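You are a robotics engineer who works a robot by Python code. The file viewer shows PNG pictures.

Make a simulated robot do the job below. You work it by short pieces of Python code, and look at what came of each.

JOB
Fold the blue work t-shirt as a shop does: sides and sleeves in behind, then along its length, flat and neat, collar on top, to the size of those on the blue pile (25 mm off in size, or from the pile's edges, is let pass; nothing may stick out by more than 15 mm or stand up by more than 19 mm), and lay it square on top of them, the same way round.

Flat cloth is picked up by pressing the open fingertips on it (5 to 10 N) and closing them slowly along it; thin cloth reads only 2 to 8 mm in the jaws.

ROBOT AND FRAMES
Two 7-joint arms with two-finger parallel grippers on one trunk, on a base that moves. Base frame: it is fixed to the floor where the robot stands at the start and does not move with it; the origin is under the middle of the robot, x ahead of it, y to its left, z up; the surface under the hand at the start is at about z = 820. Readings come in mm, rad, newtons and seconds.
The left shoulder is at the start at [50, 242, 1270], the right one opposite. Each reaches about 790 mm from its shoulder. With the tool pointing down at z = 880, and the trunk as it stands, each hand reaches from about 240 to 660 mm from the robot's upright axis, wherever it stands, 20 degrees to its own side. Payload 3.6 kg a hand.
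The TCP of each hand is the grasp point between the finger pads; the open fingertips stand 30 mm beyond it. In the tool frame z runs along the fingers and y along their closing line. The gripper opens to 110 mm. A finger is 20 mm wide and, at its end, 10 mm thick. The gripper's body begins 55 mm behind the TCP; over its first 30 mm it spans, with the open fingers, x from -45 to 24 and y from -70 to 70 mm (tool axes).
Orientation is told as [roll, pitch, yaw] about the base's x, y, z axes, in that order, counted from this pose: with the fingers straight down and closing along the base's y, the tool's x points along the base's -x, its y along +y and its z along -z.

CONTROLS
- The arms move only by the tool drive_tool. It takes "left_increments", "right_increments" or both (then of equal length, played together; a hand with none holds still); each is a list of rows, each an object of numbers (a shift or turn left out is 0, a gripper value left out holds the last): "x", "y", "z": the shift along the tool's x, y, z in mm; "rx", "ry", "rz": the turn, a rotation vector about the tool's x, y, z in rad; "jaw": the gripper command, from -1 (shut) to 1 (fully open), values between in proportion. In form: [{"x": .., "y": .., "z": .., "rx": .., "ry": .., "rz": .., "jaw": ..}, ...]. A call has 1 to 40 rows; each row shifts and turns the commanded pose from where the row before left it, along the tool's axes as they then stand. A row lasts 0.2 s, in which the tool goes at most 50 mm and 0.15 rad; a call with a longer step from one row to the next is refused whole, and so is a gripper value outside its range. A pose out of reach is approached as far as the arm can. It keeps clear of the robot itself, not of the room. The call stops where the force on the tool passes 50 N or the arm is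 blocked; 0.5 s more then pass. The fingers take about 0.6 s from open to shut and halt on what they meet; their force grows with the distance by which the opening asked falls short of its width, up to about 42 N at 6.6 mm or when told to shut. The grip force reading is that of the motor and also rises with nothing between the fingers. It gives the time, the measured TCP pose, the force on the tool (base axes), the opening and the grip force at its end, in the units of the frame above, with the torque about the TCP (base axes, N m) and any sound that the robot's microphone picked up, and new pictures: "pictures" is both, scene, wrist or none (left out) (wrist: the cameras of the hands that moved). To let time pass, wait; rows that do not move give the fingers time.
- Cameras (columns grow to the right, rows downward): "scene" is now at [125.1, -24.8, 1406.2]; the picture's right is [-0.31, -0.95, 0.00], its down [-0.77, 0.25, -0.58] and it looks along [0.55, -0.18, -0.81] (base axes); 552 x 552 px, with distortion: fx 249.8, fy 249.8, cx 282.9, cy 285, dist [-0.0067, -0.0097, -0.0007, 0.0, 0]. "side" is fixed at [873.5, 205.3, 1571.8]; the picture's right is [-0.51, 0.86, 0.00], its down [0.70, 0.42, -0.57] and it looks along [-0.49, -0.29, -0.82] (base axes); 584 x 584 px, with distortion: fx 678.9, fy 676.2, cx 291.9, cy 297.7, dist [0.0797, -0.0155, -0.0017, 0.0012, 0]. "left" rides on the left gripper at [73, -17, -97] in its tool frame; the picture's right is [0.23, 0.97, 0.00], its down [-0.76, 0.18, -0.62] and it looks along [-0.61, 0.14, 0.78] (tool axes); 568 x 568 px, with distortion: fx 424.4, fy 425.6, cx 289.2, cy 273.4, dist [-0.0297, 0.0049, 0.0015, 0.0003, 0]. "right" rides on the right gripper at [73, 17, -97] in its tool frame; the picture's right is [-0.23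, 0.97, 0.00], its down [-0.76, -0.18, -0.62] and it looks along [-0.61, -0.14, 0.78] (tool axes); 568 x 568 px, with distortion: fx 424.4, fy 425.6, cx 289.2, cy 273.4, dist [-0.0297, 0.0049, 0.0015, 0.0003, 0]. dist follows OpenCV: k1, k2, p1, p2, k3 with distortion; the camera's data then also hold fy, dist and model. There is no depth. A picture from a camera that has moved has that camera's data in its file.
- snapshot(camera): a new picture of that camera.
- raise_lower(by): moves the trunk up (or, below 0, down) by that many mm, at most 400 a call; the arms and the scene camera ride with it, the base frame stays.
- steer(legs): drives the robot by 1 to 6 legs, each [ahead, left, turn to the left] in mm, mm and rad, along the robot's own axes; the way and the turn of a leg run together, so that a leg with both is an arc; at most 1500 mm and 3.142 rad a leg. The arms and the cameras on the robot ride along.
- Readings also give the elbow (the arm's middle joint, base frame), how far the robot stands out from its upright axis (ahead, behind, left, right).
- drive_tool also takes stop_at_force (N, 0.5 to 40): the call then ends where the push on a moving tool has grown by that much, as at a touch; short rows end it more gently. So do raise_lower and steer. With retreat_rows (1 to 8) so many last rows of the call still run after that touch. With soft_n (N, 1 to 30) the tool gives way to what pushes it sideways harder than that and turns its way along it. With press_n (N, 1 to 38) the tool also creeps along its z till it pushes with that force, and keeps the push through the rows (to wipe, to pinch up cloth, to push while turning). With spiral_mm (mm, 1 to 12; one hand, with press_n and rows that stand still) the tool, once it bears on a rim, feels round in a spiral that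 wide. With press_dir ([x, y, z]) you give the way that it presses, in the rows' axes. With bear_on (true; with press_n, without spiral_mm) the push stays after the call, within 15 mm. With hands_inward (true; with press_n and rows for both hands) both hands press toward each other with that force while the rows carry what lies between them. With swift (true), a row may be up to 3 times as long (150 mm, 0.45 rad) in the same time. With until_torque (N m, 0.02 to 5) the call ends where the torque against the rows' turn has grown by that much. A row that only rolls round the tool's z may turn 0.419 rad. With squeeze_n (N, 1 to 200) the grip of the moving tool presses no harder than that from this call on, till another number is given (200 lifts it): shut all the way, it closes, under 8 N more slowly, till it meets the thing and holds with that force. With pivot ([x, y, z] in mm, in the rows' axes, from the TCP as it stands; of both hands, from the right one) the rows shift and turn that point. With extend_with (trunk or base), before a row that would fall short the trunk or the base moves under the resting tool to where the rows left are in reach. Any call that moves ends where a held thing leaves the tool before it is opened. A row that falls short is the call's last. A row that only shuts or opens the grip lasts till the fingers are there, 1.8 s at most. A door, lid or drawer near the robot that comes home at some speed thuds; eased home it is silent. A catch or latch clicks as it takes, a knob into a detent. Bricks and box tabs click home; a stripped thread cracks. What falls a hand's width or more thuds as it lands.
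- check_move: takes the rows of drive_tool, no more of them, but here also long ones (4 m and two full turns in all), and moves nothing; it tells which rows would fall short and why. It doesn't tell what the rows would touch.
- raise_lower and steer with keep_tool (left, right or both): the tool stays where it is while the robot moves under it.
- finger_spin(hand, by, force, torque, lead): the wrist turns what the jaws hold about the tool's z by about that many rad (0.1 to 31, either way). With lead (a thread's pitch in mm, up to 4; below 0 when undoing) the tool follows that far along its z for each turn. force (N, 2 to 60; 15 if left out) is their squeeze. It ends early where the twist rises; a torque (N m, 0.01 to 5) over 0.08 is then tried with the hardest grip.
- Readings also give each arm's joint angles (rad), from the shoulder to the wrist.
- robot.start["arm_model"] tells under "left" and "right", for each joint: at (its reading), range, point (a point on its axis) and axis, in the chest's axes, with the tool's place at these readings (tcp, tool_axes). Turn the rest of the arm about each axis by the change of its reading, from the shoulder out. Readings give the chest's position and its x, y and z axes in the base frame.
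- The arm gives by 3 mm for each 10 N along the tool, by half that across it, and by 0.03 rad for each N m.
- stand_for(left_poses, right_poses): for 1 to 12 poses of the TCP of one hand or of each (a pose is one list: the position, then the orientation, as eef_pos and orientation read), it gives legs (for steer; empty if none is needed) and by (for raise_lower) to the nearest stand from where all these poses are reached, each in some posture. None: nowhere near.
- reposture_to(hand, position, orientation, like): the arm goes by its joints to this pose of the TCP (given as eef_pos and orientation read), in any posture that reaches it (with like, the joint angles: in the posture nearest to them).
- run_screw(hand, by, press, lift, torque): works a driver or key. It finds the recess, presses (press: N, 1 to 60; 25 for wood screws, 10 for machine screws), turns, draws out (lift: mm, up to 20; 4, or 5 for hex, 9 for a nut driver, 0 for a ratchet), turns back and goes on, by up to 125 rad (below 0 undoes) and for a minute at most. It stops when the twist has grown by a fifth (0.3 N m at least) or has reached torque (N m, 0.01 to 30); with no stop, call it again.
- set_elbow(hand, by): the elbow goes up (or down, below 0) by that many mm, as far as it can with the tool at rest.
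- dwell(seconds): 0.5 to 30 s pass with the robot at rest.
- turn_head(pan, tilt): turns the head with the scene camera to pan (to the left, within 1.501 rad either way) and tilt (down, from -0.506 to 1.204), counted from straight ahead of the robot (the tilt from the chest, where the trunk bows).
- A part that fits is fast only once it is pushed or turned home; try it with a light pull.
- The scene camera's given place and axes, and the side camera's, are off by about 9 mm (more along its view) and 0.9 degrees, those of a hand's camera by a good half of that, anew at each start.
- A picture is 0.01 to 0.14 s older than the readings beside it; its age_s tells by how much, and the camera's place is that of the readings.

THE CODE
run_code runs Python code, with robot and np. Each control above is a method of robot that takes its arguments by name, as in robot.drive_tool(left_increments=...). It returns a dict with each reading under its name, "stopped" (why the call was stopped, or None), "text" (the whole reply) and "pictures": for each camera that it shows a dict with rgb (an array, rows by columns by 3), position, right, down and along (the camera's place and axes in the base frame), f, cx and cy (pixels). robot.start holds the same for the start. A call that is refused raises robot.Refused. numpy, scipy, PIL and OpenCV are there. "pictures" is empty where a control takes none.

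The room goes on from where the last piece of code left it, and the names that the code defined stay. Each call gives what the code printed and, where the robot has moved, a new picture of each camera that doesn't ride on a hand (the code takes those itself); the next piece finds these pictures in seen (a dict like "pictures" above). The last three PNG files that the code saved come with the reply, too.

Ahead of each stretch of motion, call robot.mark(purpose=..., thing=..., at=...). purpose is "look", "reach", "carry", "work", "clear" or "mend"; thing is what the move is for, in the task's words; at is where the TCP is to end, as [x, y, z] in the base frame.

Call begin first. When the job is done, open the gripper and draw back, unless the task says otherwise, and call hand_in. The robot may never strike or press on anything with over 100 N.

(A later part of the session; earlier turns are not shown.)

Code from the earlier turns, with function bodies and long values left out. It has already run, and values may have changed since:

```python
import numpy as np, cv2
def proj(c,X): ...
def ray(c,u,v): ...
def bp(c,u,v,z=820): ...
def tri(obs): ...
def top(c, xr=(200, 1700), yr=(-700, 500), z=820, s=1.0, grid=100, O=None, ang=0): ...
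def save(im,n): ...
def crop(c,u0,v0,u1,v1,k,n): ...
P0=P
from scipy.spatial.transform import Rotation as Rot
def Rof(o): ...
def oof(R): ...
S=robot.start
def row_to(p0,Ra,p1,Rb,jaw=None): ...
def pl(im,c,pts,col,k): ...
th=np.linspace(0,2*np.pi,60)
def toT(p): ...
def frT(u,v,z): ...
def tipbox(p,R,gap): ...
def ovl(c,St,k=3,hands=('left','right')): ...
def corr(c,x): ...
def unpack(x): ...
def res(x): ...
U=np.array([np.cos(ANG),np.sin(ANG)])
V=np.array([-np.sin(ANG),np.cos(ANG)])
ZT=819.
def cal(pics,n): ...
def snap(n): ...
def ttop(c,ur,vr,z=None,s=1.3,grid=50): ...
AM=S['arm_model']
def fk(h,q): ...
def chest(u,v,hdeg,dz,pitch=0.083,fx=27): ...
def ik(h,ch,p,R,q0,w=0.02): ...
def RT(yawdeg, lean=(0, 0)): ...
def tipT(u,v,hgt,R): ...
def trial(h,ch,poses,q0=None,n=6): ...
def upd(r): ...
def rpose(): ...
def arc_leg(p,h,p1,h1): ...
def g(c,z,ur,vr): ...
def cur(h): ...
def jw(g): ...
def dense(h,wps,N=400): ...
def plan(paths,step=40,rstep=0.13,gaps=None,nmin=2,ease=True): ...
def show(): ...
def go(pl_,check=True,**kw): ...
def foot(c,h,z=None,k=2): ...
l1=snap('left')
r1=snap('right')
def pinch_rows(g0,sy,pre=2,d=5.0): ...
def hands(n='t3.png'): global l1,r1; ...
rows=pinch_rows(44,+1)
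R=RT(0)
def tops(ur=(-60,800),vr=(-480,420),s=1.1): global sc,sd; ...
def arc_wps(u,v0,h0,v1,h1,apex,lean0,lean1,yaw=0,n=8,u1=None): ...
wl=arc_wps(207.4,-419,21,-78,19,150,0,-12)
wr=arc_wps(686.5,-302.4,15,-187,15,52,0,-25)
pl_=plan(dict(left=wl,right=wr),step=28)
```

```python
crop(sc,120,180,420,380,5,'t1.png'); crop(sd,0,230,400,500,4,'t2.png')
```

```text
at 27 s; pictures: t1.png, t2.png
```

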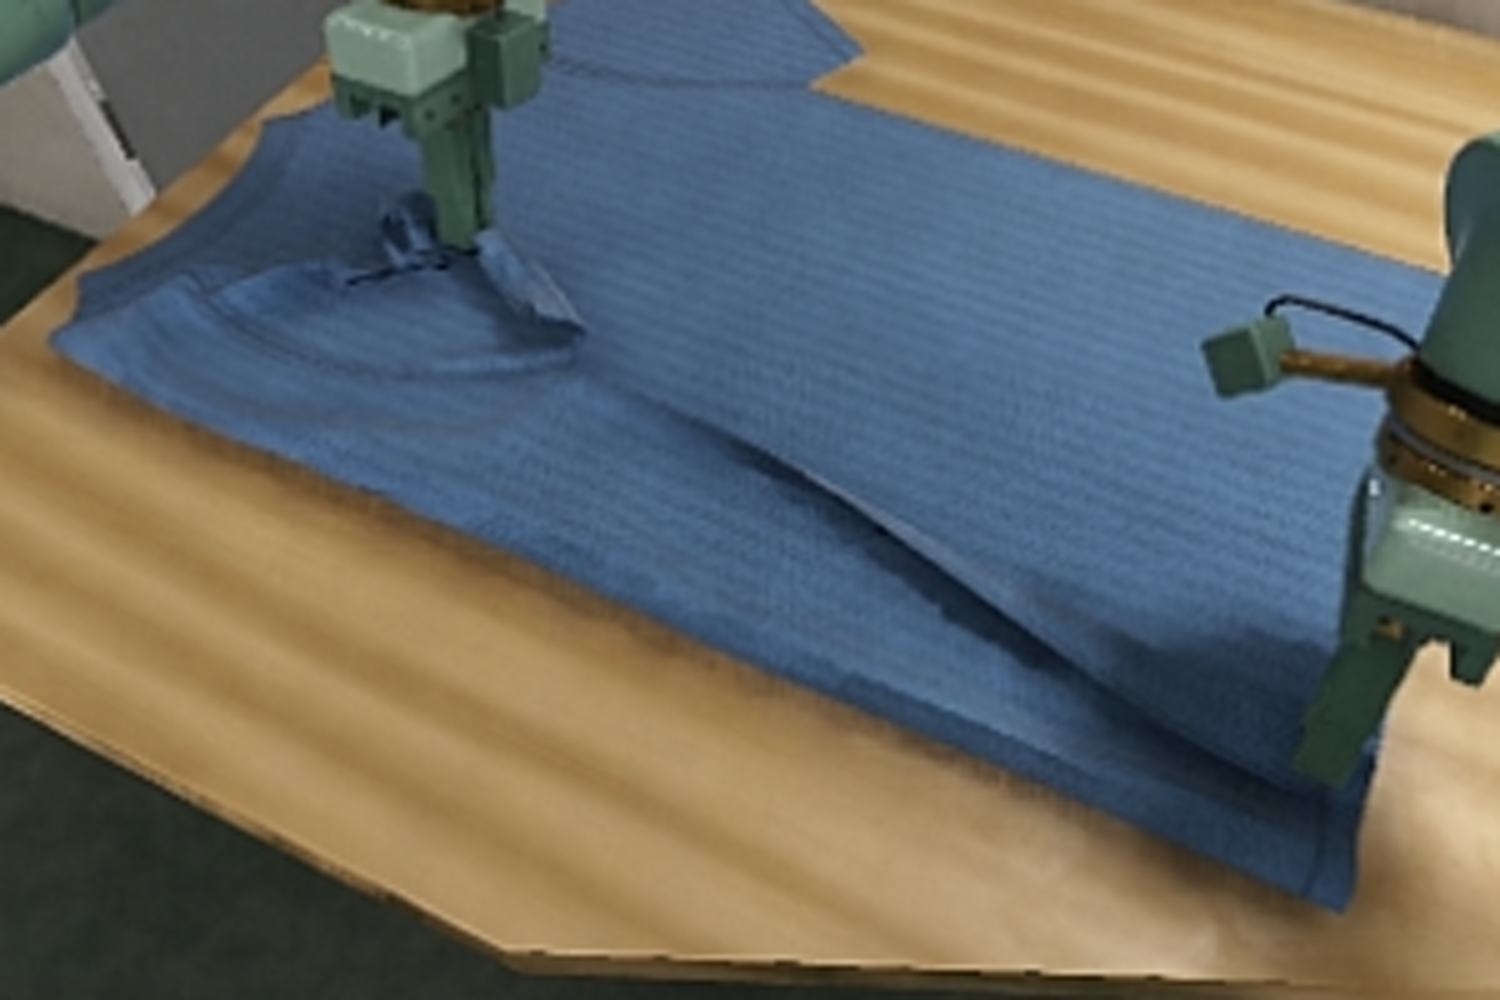

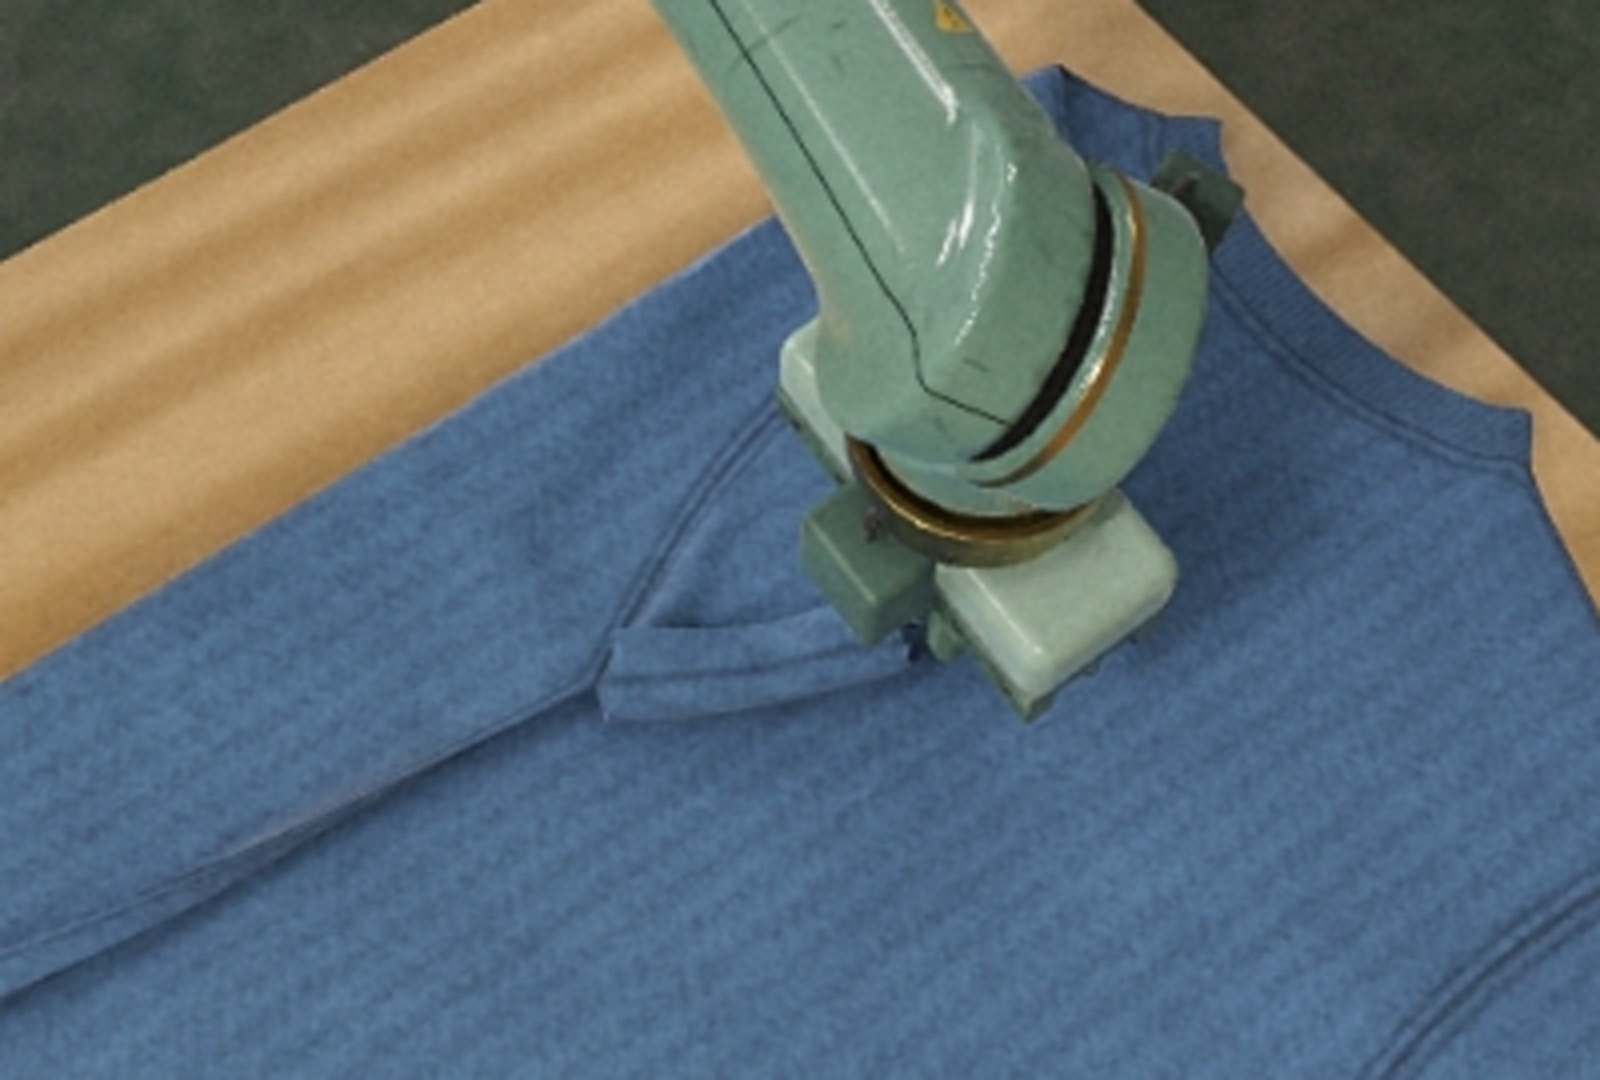

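```python
robot.mark(purpose='clear',thing='blue work t-shirt, near side',at=frT(207,-55,ZT+55).tolist())
Rl=RT(0,(0,-12));Rr=RT(0,(0,-22))
pl_=plan(dict(left=[(tipT(207,-56,22,Rl),Rl)],right=[(tipT(686.5,-165,22,Rr),Rr)]),step=6,ease=False)
for k in pl_:
    n=len(pl_[k])
    for i,row in enumerate(pl_[k]): row['jaw']=jw(4+34*min(1,(i+1)/(n-1)))
r=go(pl_)
tops(); hands(); crop(sc,120,180,420,380,5,'t2.png')
```

```text
left tip [207.5 -56.5] h 21.9 F [0.0, -0.2, 0.0] gap 38.4 grip 0.0 q [ 1.43  0.65 -1.28  0.7   2.03 -2.05 -0.86] elb [ 230. -297.] 1097.0
right tip [ 686.5 -165.1] h 21.5 F [-0.4, 0.6, 0.6] gap 37.9 grip 0.0 q [ 1.58  0.2  -1.74  1.24 -1.91  1.86 -1.15] elb [ 915. -245.] 1116.2
stopped None t 28.2
["left joints allow a turn about the tool's z of: [2.094, -4.014]", "right joints allow a turn about the tool's z of: [4.538, -1.745]"]
at 28 s; pictures: scene, side, t1.png, t3.png, t2.png
```

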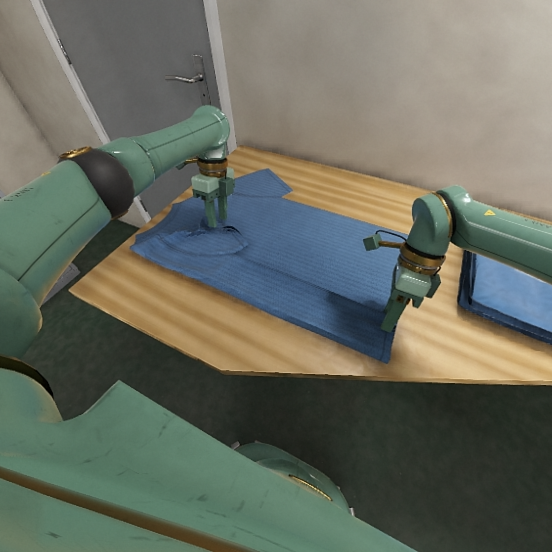

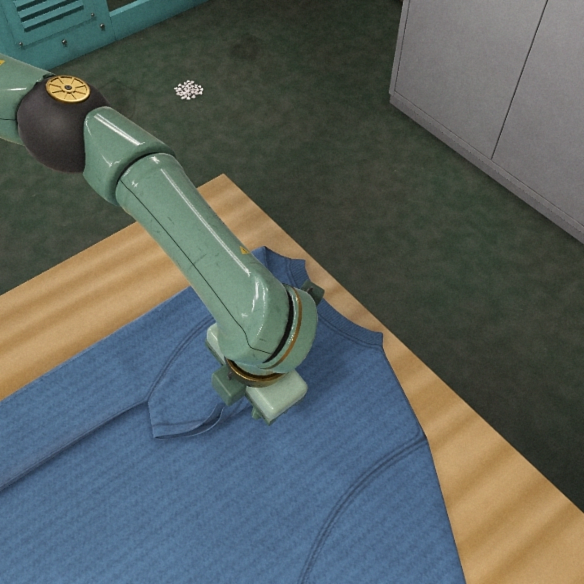

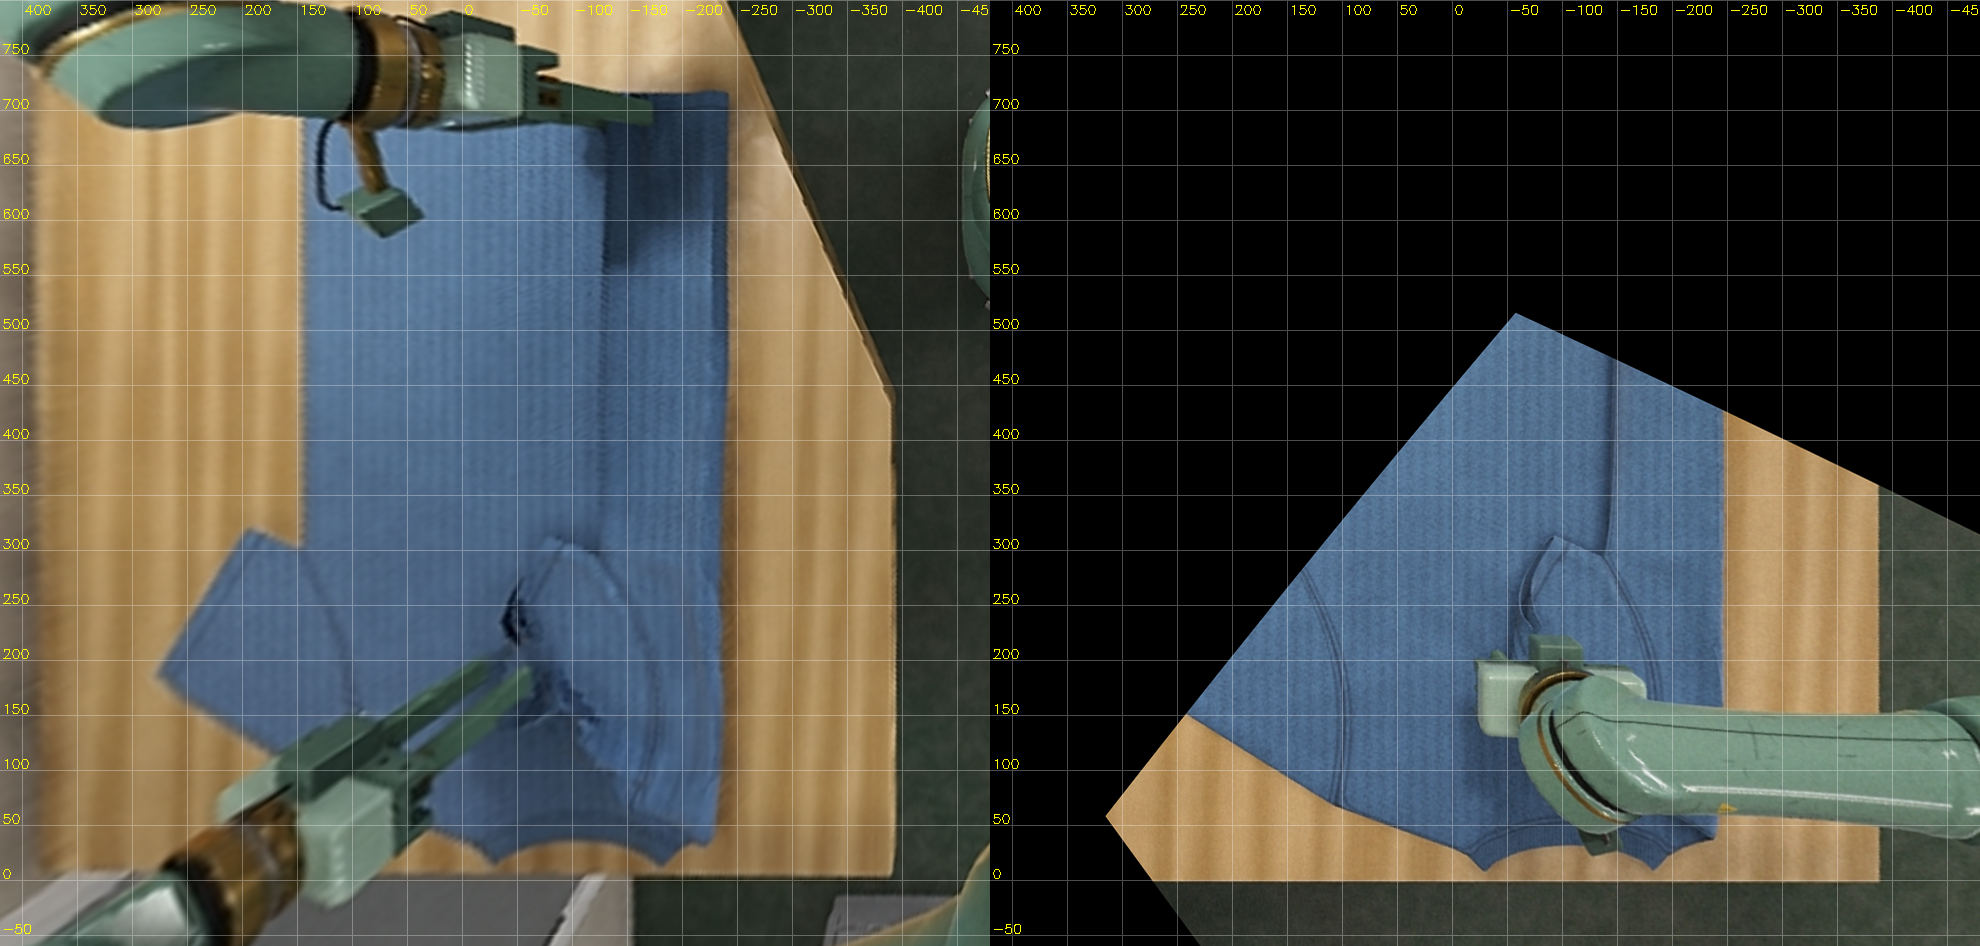

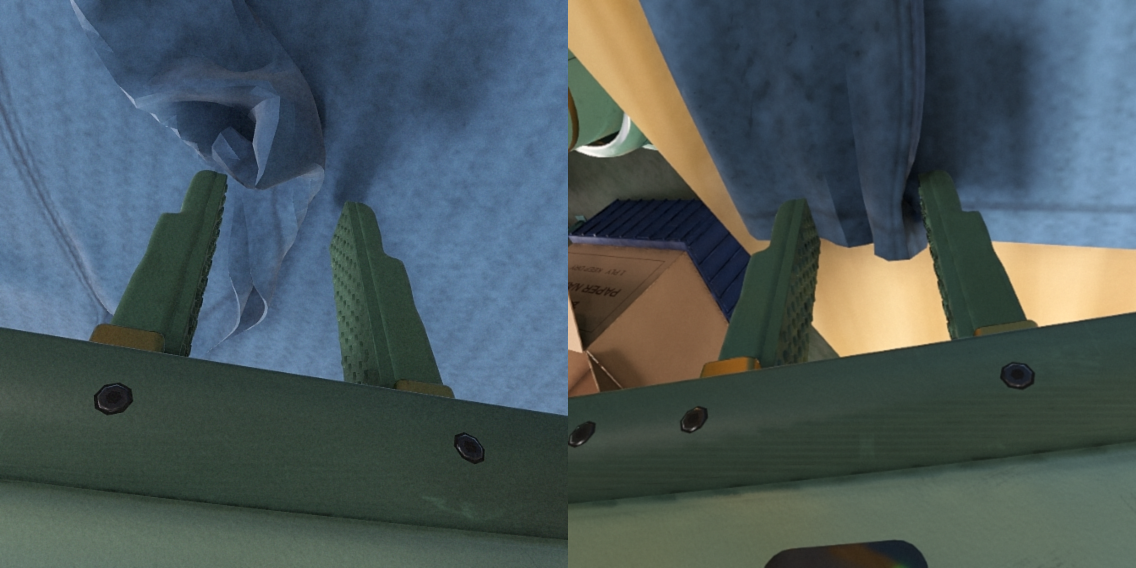

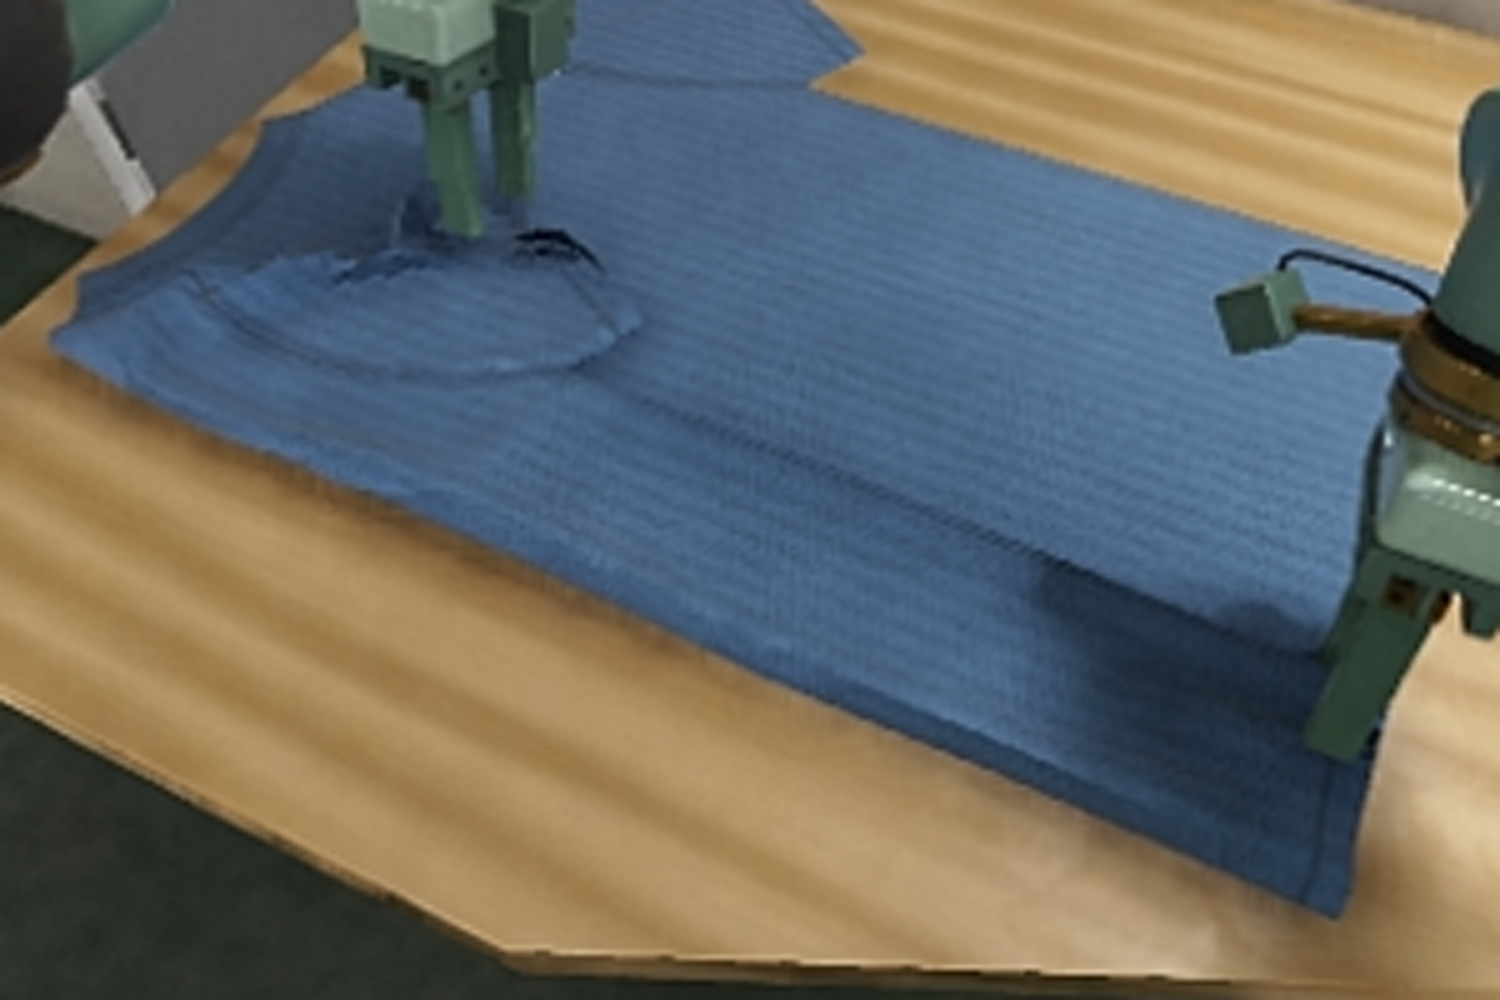

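```python
crop(l1,40,0,400,380,4,'t1.png'); crop(sd,130,360,290,470,8,'t2.png')
save(ttop(l1,(100,340),(-160,40),z=ZT+10,s=4,grid=20),'t3.png')
```

```text
at 28 s; pictures: t1.png, t2.png, t3.png
```

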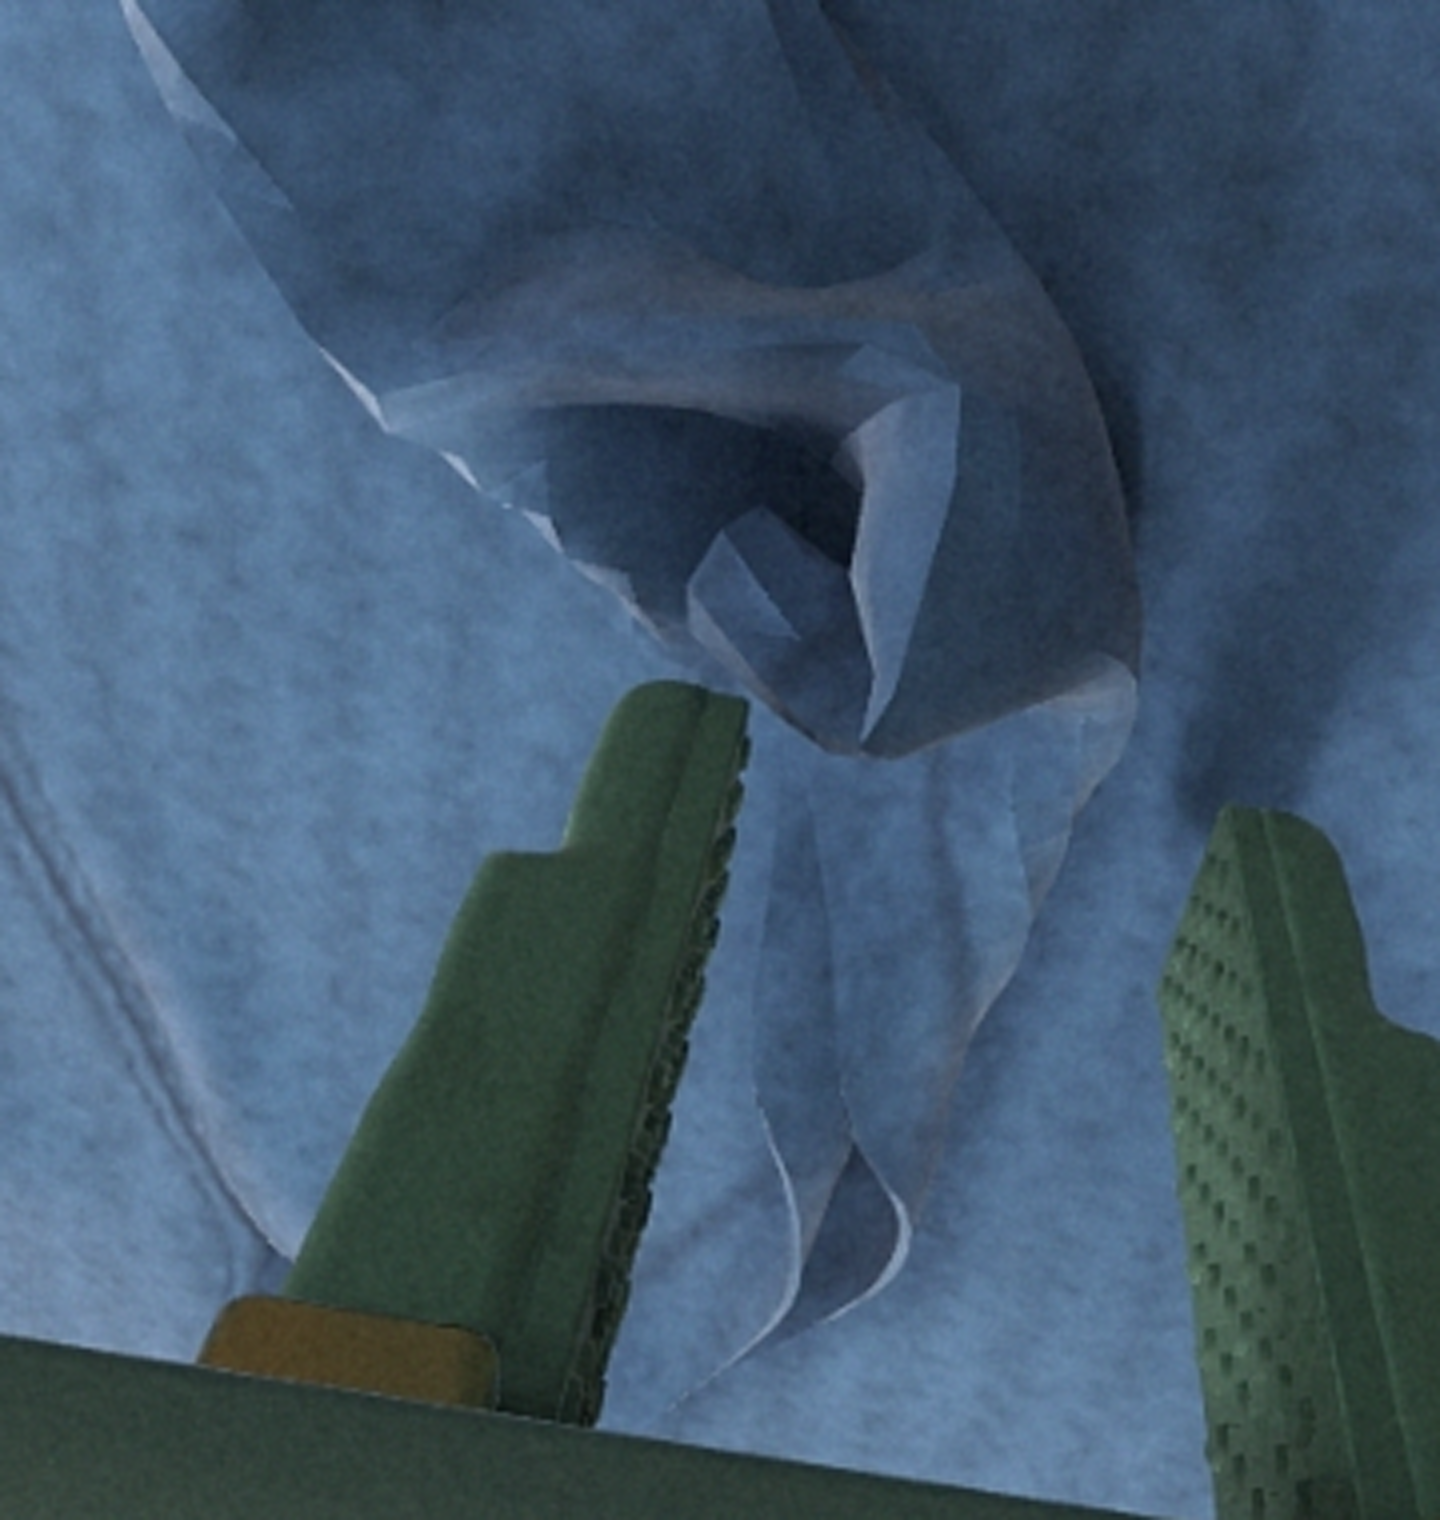

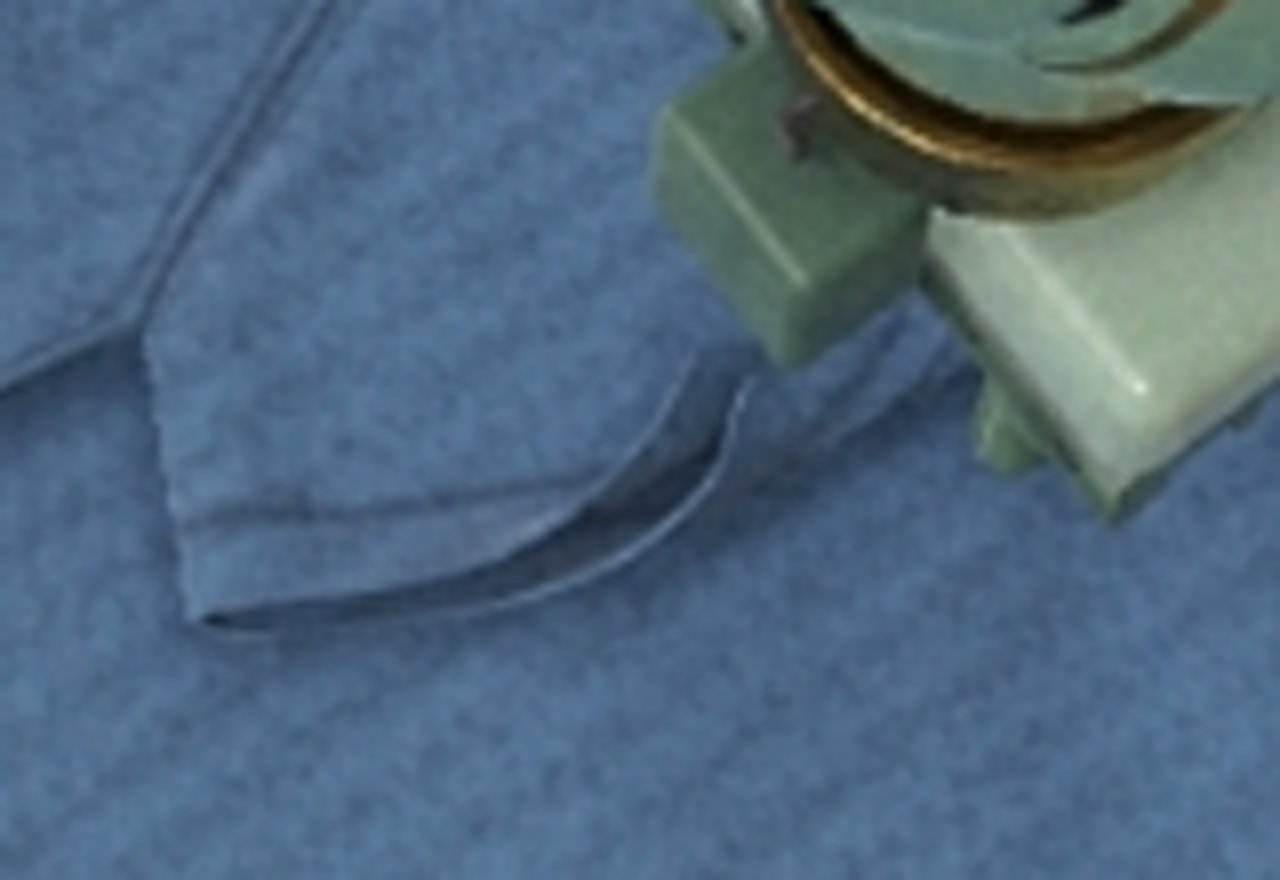

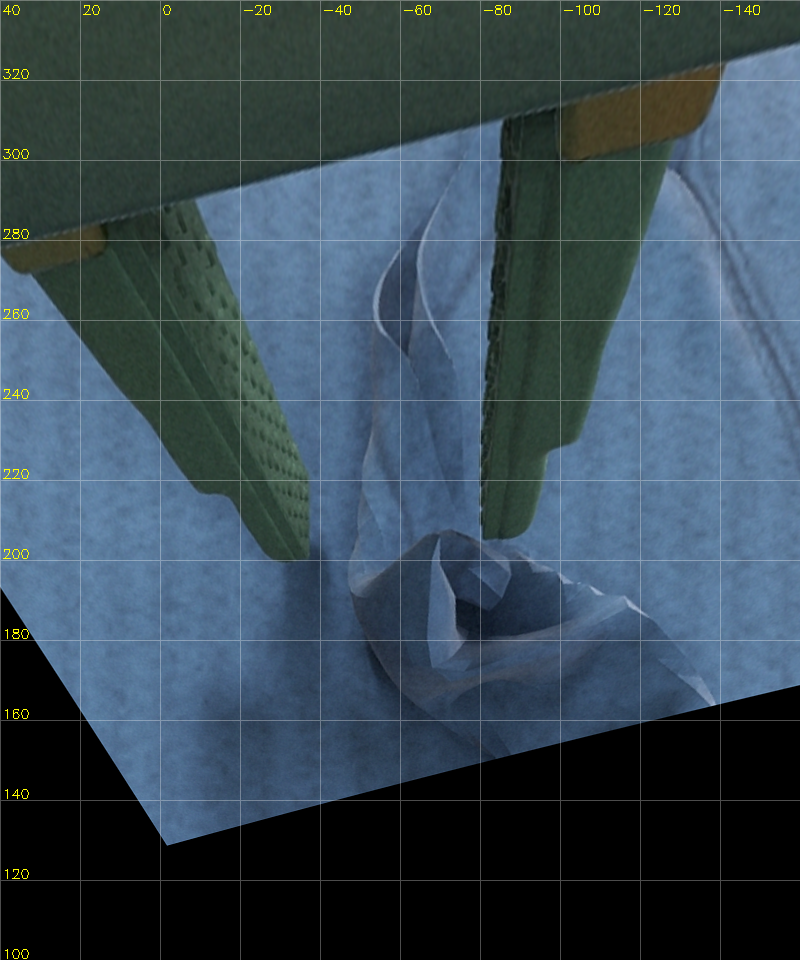

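```python
def fing(u,v,hh,R,gap,side=-1): return (tipT(u,v,hh,R)-side*gap/2*R[:,1],R)
wl=[fing(215,-96,19,RT(0,(0,-4)),38.4),fing(211,-97,10,RT(0,(0,2)),38.4),fing(196,-68,10,RT(0,(0,7)),38.4),fing(180,-30,10,RT(0,(0,13)),38.4),fing(172,-8,14,RT(0,(0,17)),38.4),fing(172,-2,55,RT(0,(0,18)),38.4)]
R=RT(0,(0,-10))
wr=[(tipT(688,-140,45,R),R),(tipT(695,-120,100,RT(0)),RT(0))]
pl_=plan(dict(left=wl,right=wr),step=14,rstep=0.06)
print(len(pl_['left_increments']))
robot.mark(purpose='mend',thing='blue work t-shirt, brush the near sleeve tip flat',at=wl[-1][0].tolist())
r=go(pl_)
tops(); hands(); crop(sc,120,180,420,380,5,'t2.png')
```

```text
16
left tip [171.4  16.3] h 60.6 F [0.3, 0.1, 0.0] gap 38.4 grip 0.0 q [ 1.35  0.86 -1.1   1.    1.68 -1.51 -1.04] elb [ 176. -340.] 1096.1
right tip [ 695.3 -119.6] h 100.1 F [-0.1, -0.2, 0.0] gap 37.9 grip 0.0 q [ 1.74  0.33 -1.67  1.54 -2.11  1.78 -0.91] elb [ 954. -247.] 1168.1
stopped None t 32.2
["left joints allow a turn about the tool's z of: [1.92, -4.014]", "right joints allow a turn about the tool's z of: [4.189, -2.094]"]
at 32 s; pictures: scene, side, t1.png, t3.png, t2.png
```

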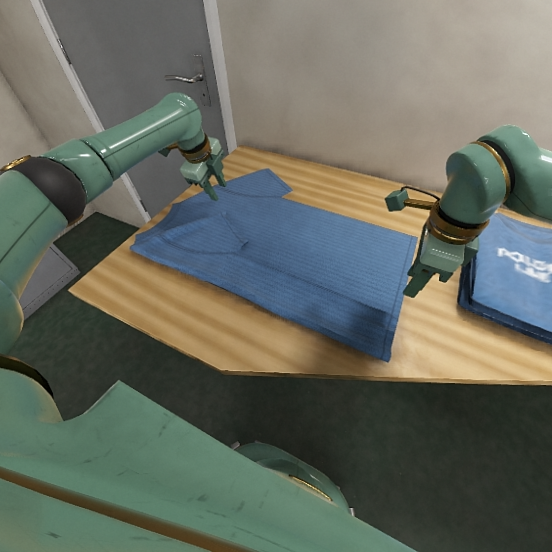

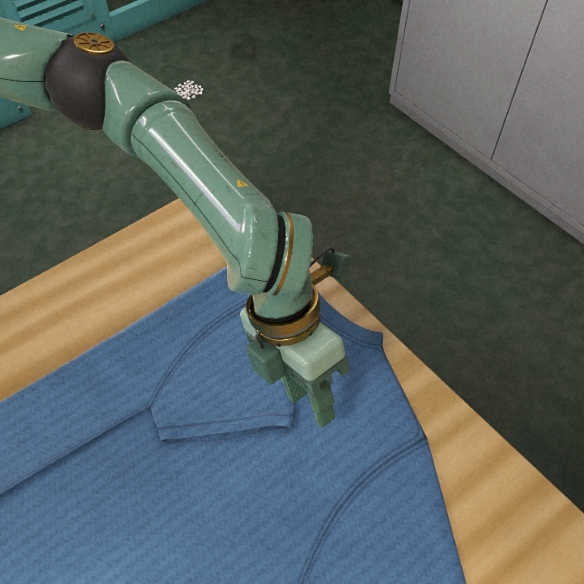

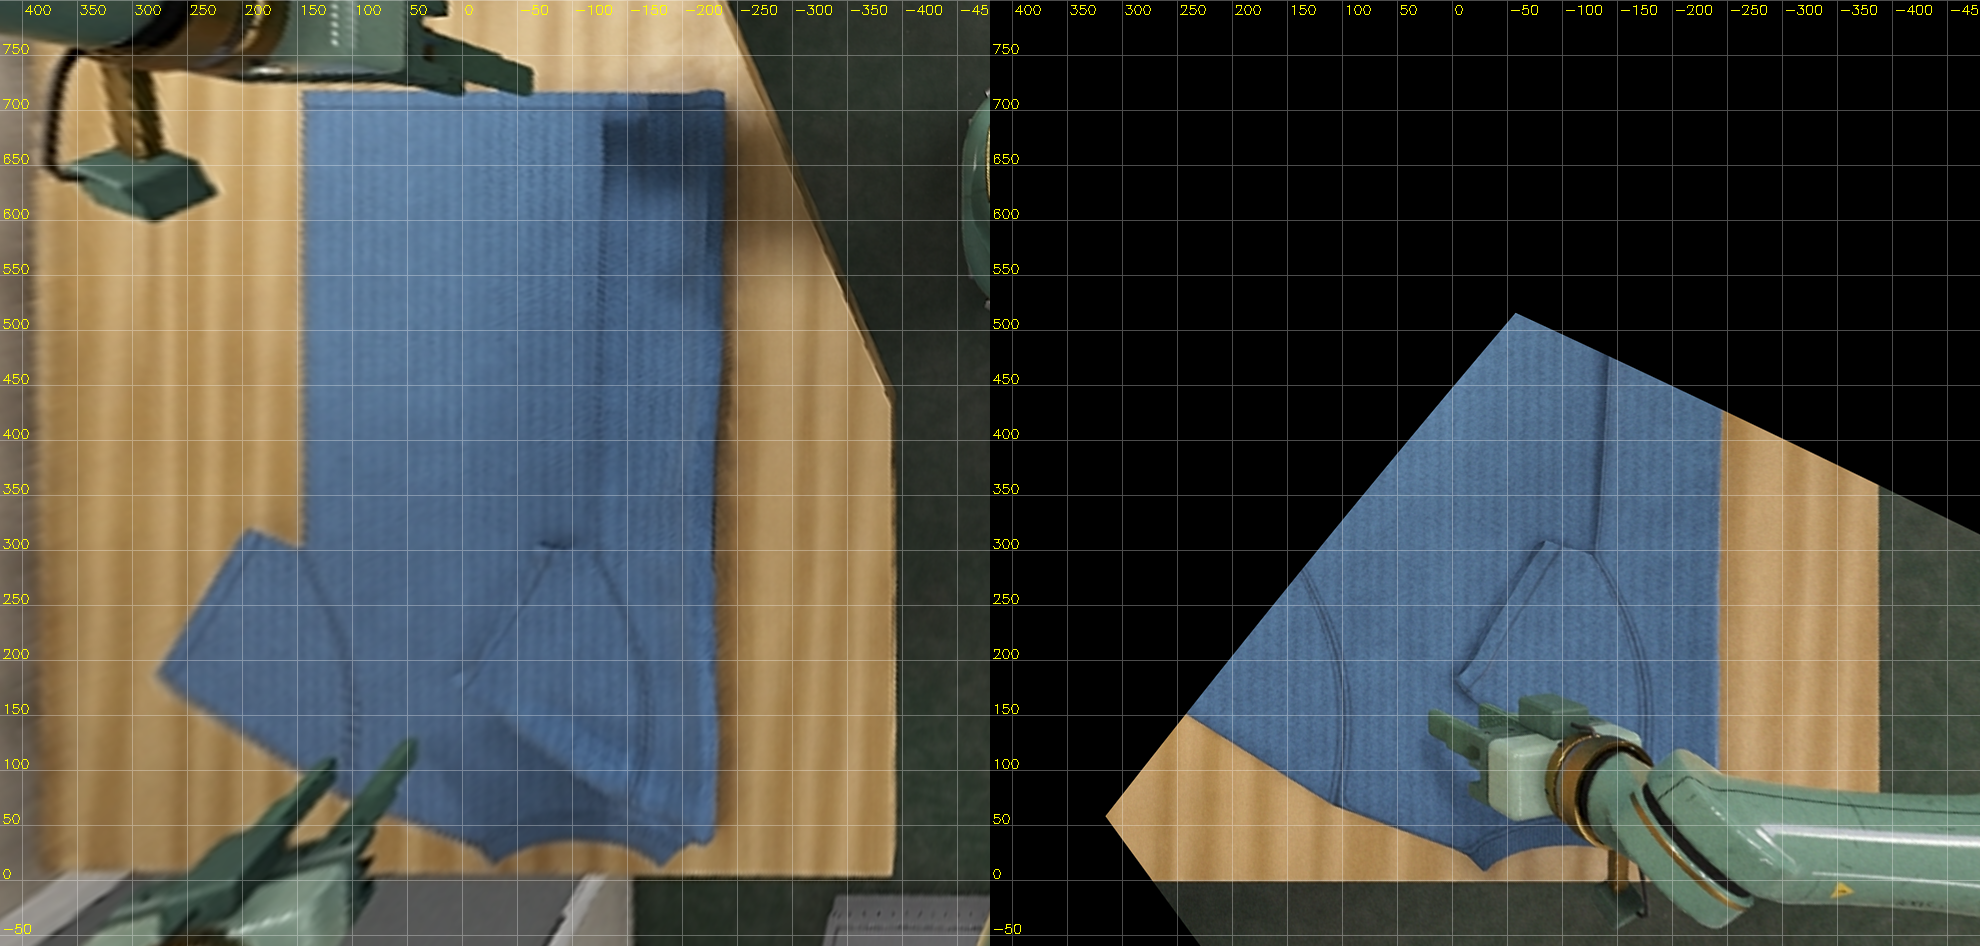

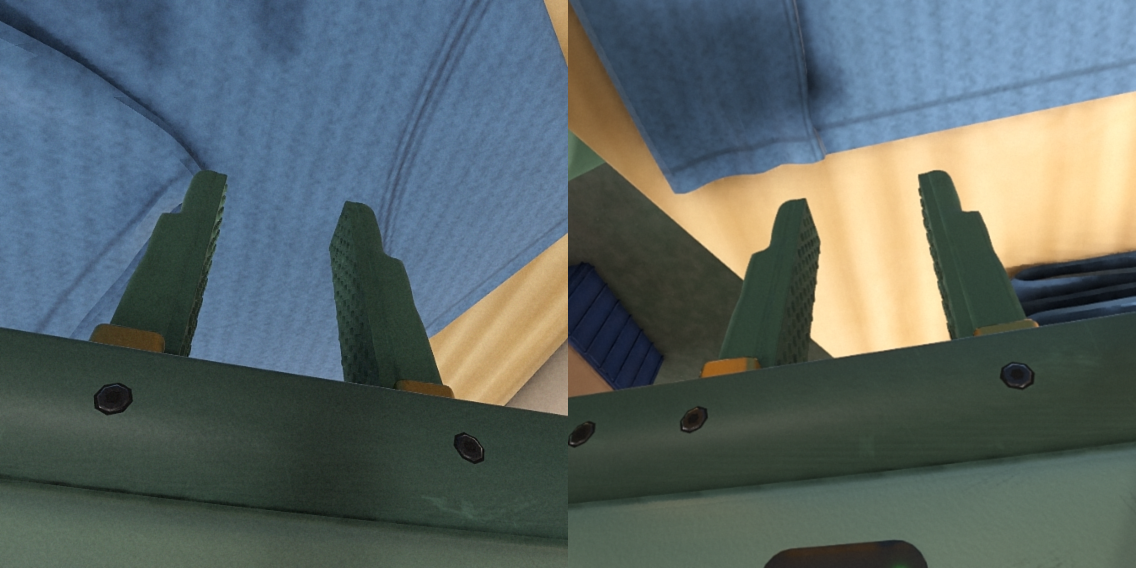

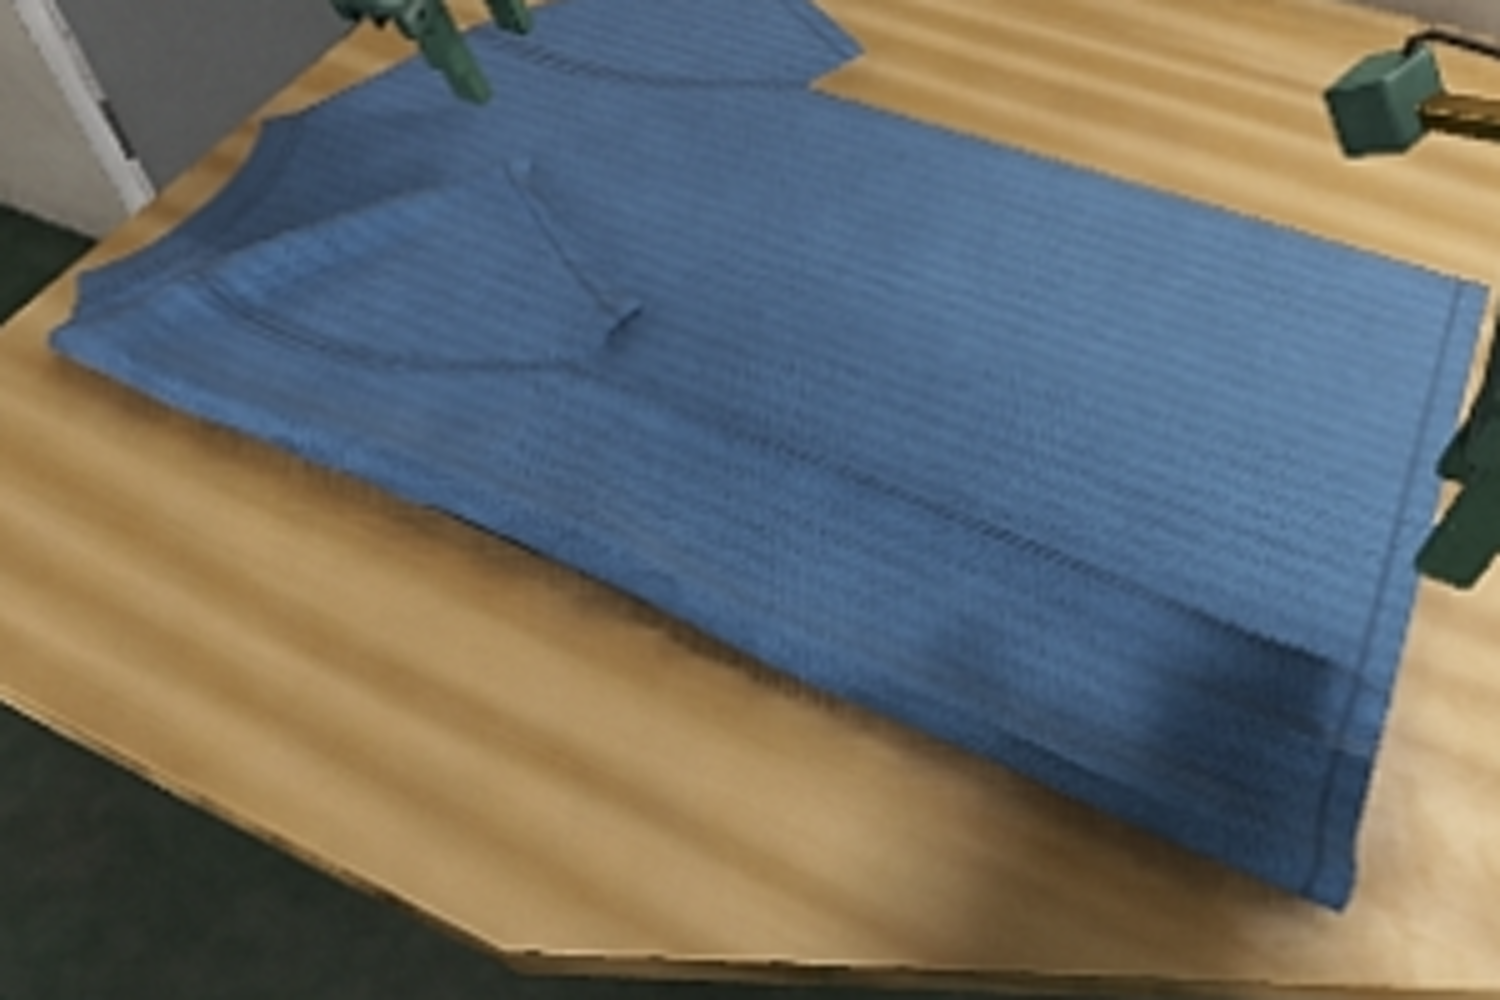

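```python
sd0=cal(P0,'side'); k=3
im=cv2.resize(np.ascontiguousarray(sd0['rgb']),None,fx=k,fy=k,interpolation=cv2.INTER_CUBIC)
cR=np.array(S['chest axes']).T; cp=np.array(S['chest position'])
def ell(dz,a,b,x0=0): return [cp+cR@np.array([x0+a*np.cos(t),b*np.sin(t),dz]) for t in th]
pl(im,sd0,ell(-345,90,125),(255,255,0),k)
pl(im,sd0,ell(-320,110,135),(255,0,0),k)
pl(im,sd0,[[3+85*np.cos(t),2+85*np.sin(t),790] for t in th],(0,255,255),k)
pl(im,sd0,[[3+122*np.cos(t),2+122*np.sin(t),690] for t in th],(255,0,255),k)
save(im[0:1000,900:],'c.png')
for px in ((382,95),(365,45),(350,0),(400,118),(440,137),(487,143),(520,138)):
    d=ray(sd0,*px); print(px,[ (cR.T@(bp(sd0,*px,z)-cp)).round().tolist() for z in (900,940,980,1020)])
```

```text
(382, 95) [[93.0, -97.0, -365.0], [136.0, -79.0, -321.0], [180.0, -61.0, -277.0], [223.0, -43.0, -234.0]]
(365, 45) [[0.0, -174.0, -373.0], [50.0, -151.0, -328.0], [99.0, -128.0, -284.0], [148.0, -106.0, -240.0]]
(350, 0) [[-93.0, -251.0, -380.0], [-38.0, -223.0, -336.0], [17.0, -196.0, -291.0], [72.0, -169.0, -246.0]]
(400, 118) [[124.0, -53.0, -362.0], [166.0, -37.0, -319.0], [208.0, -22.0, -275.0], [249.0, -6.0, -232.0]]
(440, 137) [[131.0, 13.0, -362.0], [172.0, 24.0, -318.0], [214.0, 36.0, -275.0], [255.0, 47.0, -231.0]]
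(487, 143) [[109.0, 74.0, -364.0], [152.0, 82.0, -320.0], [194.0, 89.0, -276.0], [237.0, 97.0, -233.0]]
(520, 138) [[77.0, 109.0, -366.0], [121.0, 115.0, -322.0], [166.0, 121.0, -279.0], [210.0, 126.0, -235.0]]
at 32 s; pictures: c.png
```

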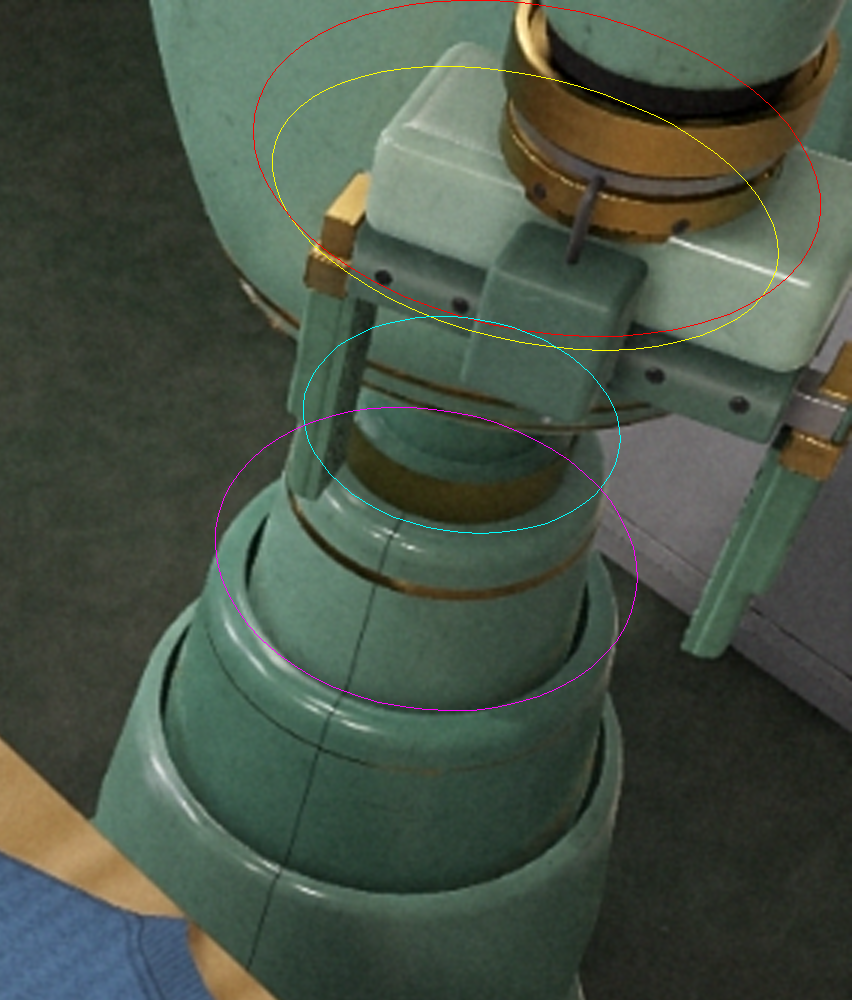

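```python
save(ttop(sc,(300,1000),(-800,-200),s=1.5),'t1.png')
print(toT(sc['position']),sc['position'][2],rpose())
EN=np.array([-0.391,0.9205]); E0=np.array([428,-390.])
def RL(yaw,tilt,roll=0):
    # tilt about the closing axis (fingers point toward -u at yaw 0), roll: fingers point along the closing axis
    a=np.radians(yaw); R=RT(yaw,(-tilt*np.cos(a),-tilt*np.sin(a)))
    return R@Rot.from_rotvec([-np.radians(roll),0,0]).as_matrix()
R=RL(-31,22); print(R[:,2]@np.r_[U,0],R[:,2]@np.r_[V,0],R[2,1]); R=RL(0,0,10); print(R[:,2]@np.r_[V,0])
def wristd(h,ch,p,R):
    cp,cR=ch; sh=cp+cR@np.array(AM[h]['point'][1]); return np.linalg.norm(p-190*R[:,2]-sh)
for uu in (560,600,640,680,720):
    vv=-390+(uu-428)*0.391/0.9205-185/0.9205
    for hd in (72,78,84,90):
        ch=chest(uu,vv,hd,-100,0.162,58)
        Rl=RL(-31,22);Rr=RL(-25,18)
        print(uu,round(vv),hd,round(wristd('left',ch,tipT(215,225,3,Rl),Rl)),round(wristd('right',ch,tipT(688,112,0,Rr),Rr)))
```

```text
[ 600.689 -468.613] 1298.237643724138 (array([ 636.775, -629.738]), np.float64(1.5723205211468716))
-0.321100522503531 0.1929366587215447 -2.8481100854869453e-17
0.17364817766693033
560 -535 72 591 638
560 -535 78 611 613
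560 -535 84 633 587
560 -535 90 657 561
600 -518 72 581 627
600 -518 78 600 602
600 -518 84 621 576
600 -518 90 644 550
640 -501 72 574 619
640 -501 78 591 594
640 -501 84 611 568
640 -501 90 633 542
680 -484 72 570 614
680 -484 78 586 589
680 -484 84 604 564
680 -484 90 625 538
720 -467 72 569 612
720 -467 78 584 587
720 -467 84 601 562
720 -467 90 621 537
at 32 s; pictures: t1.png
```

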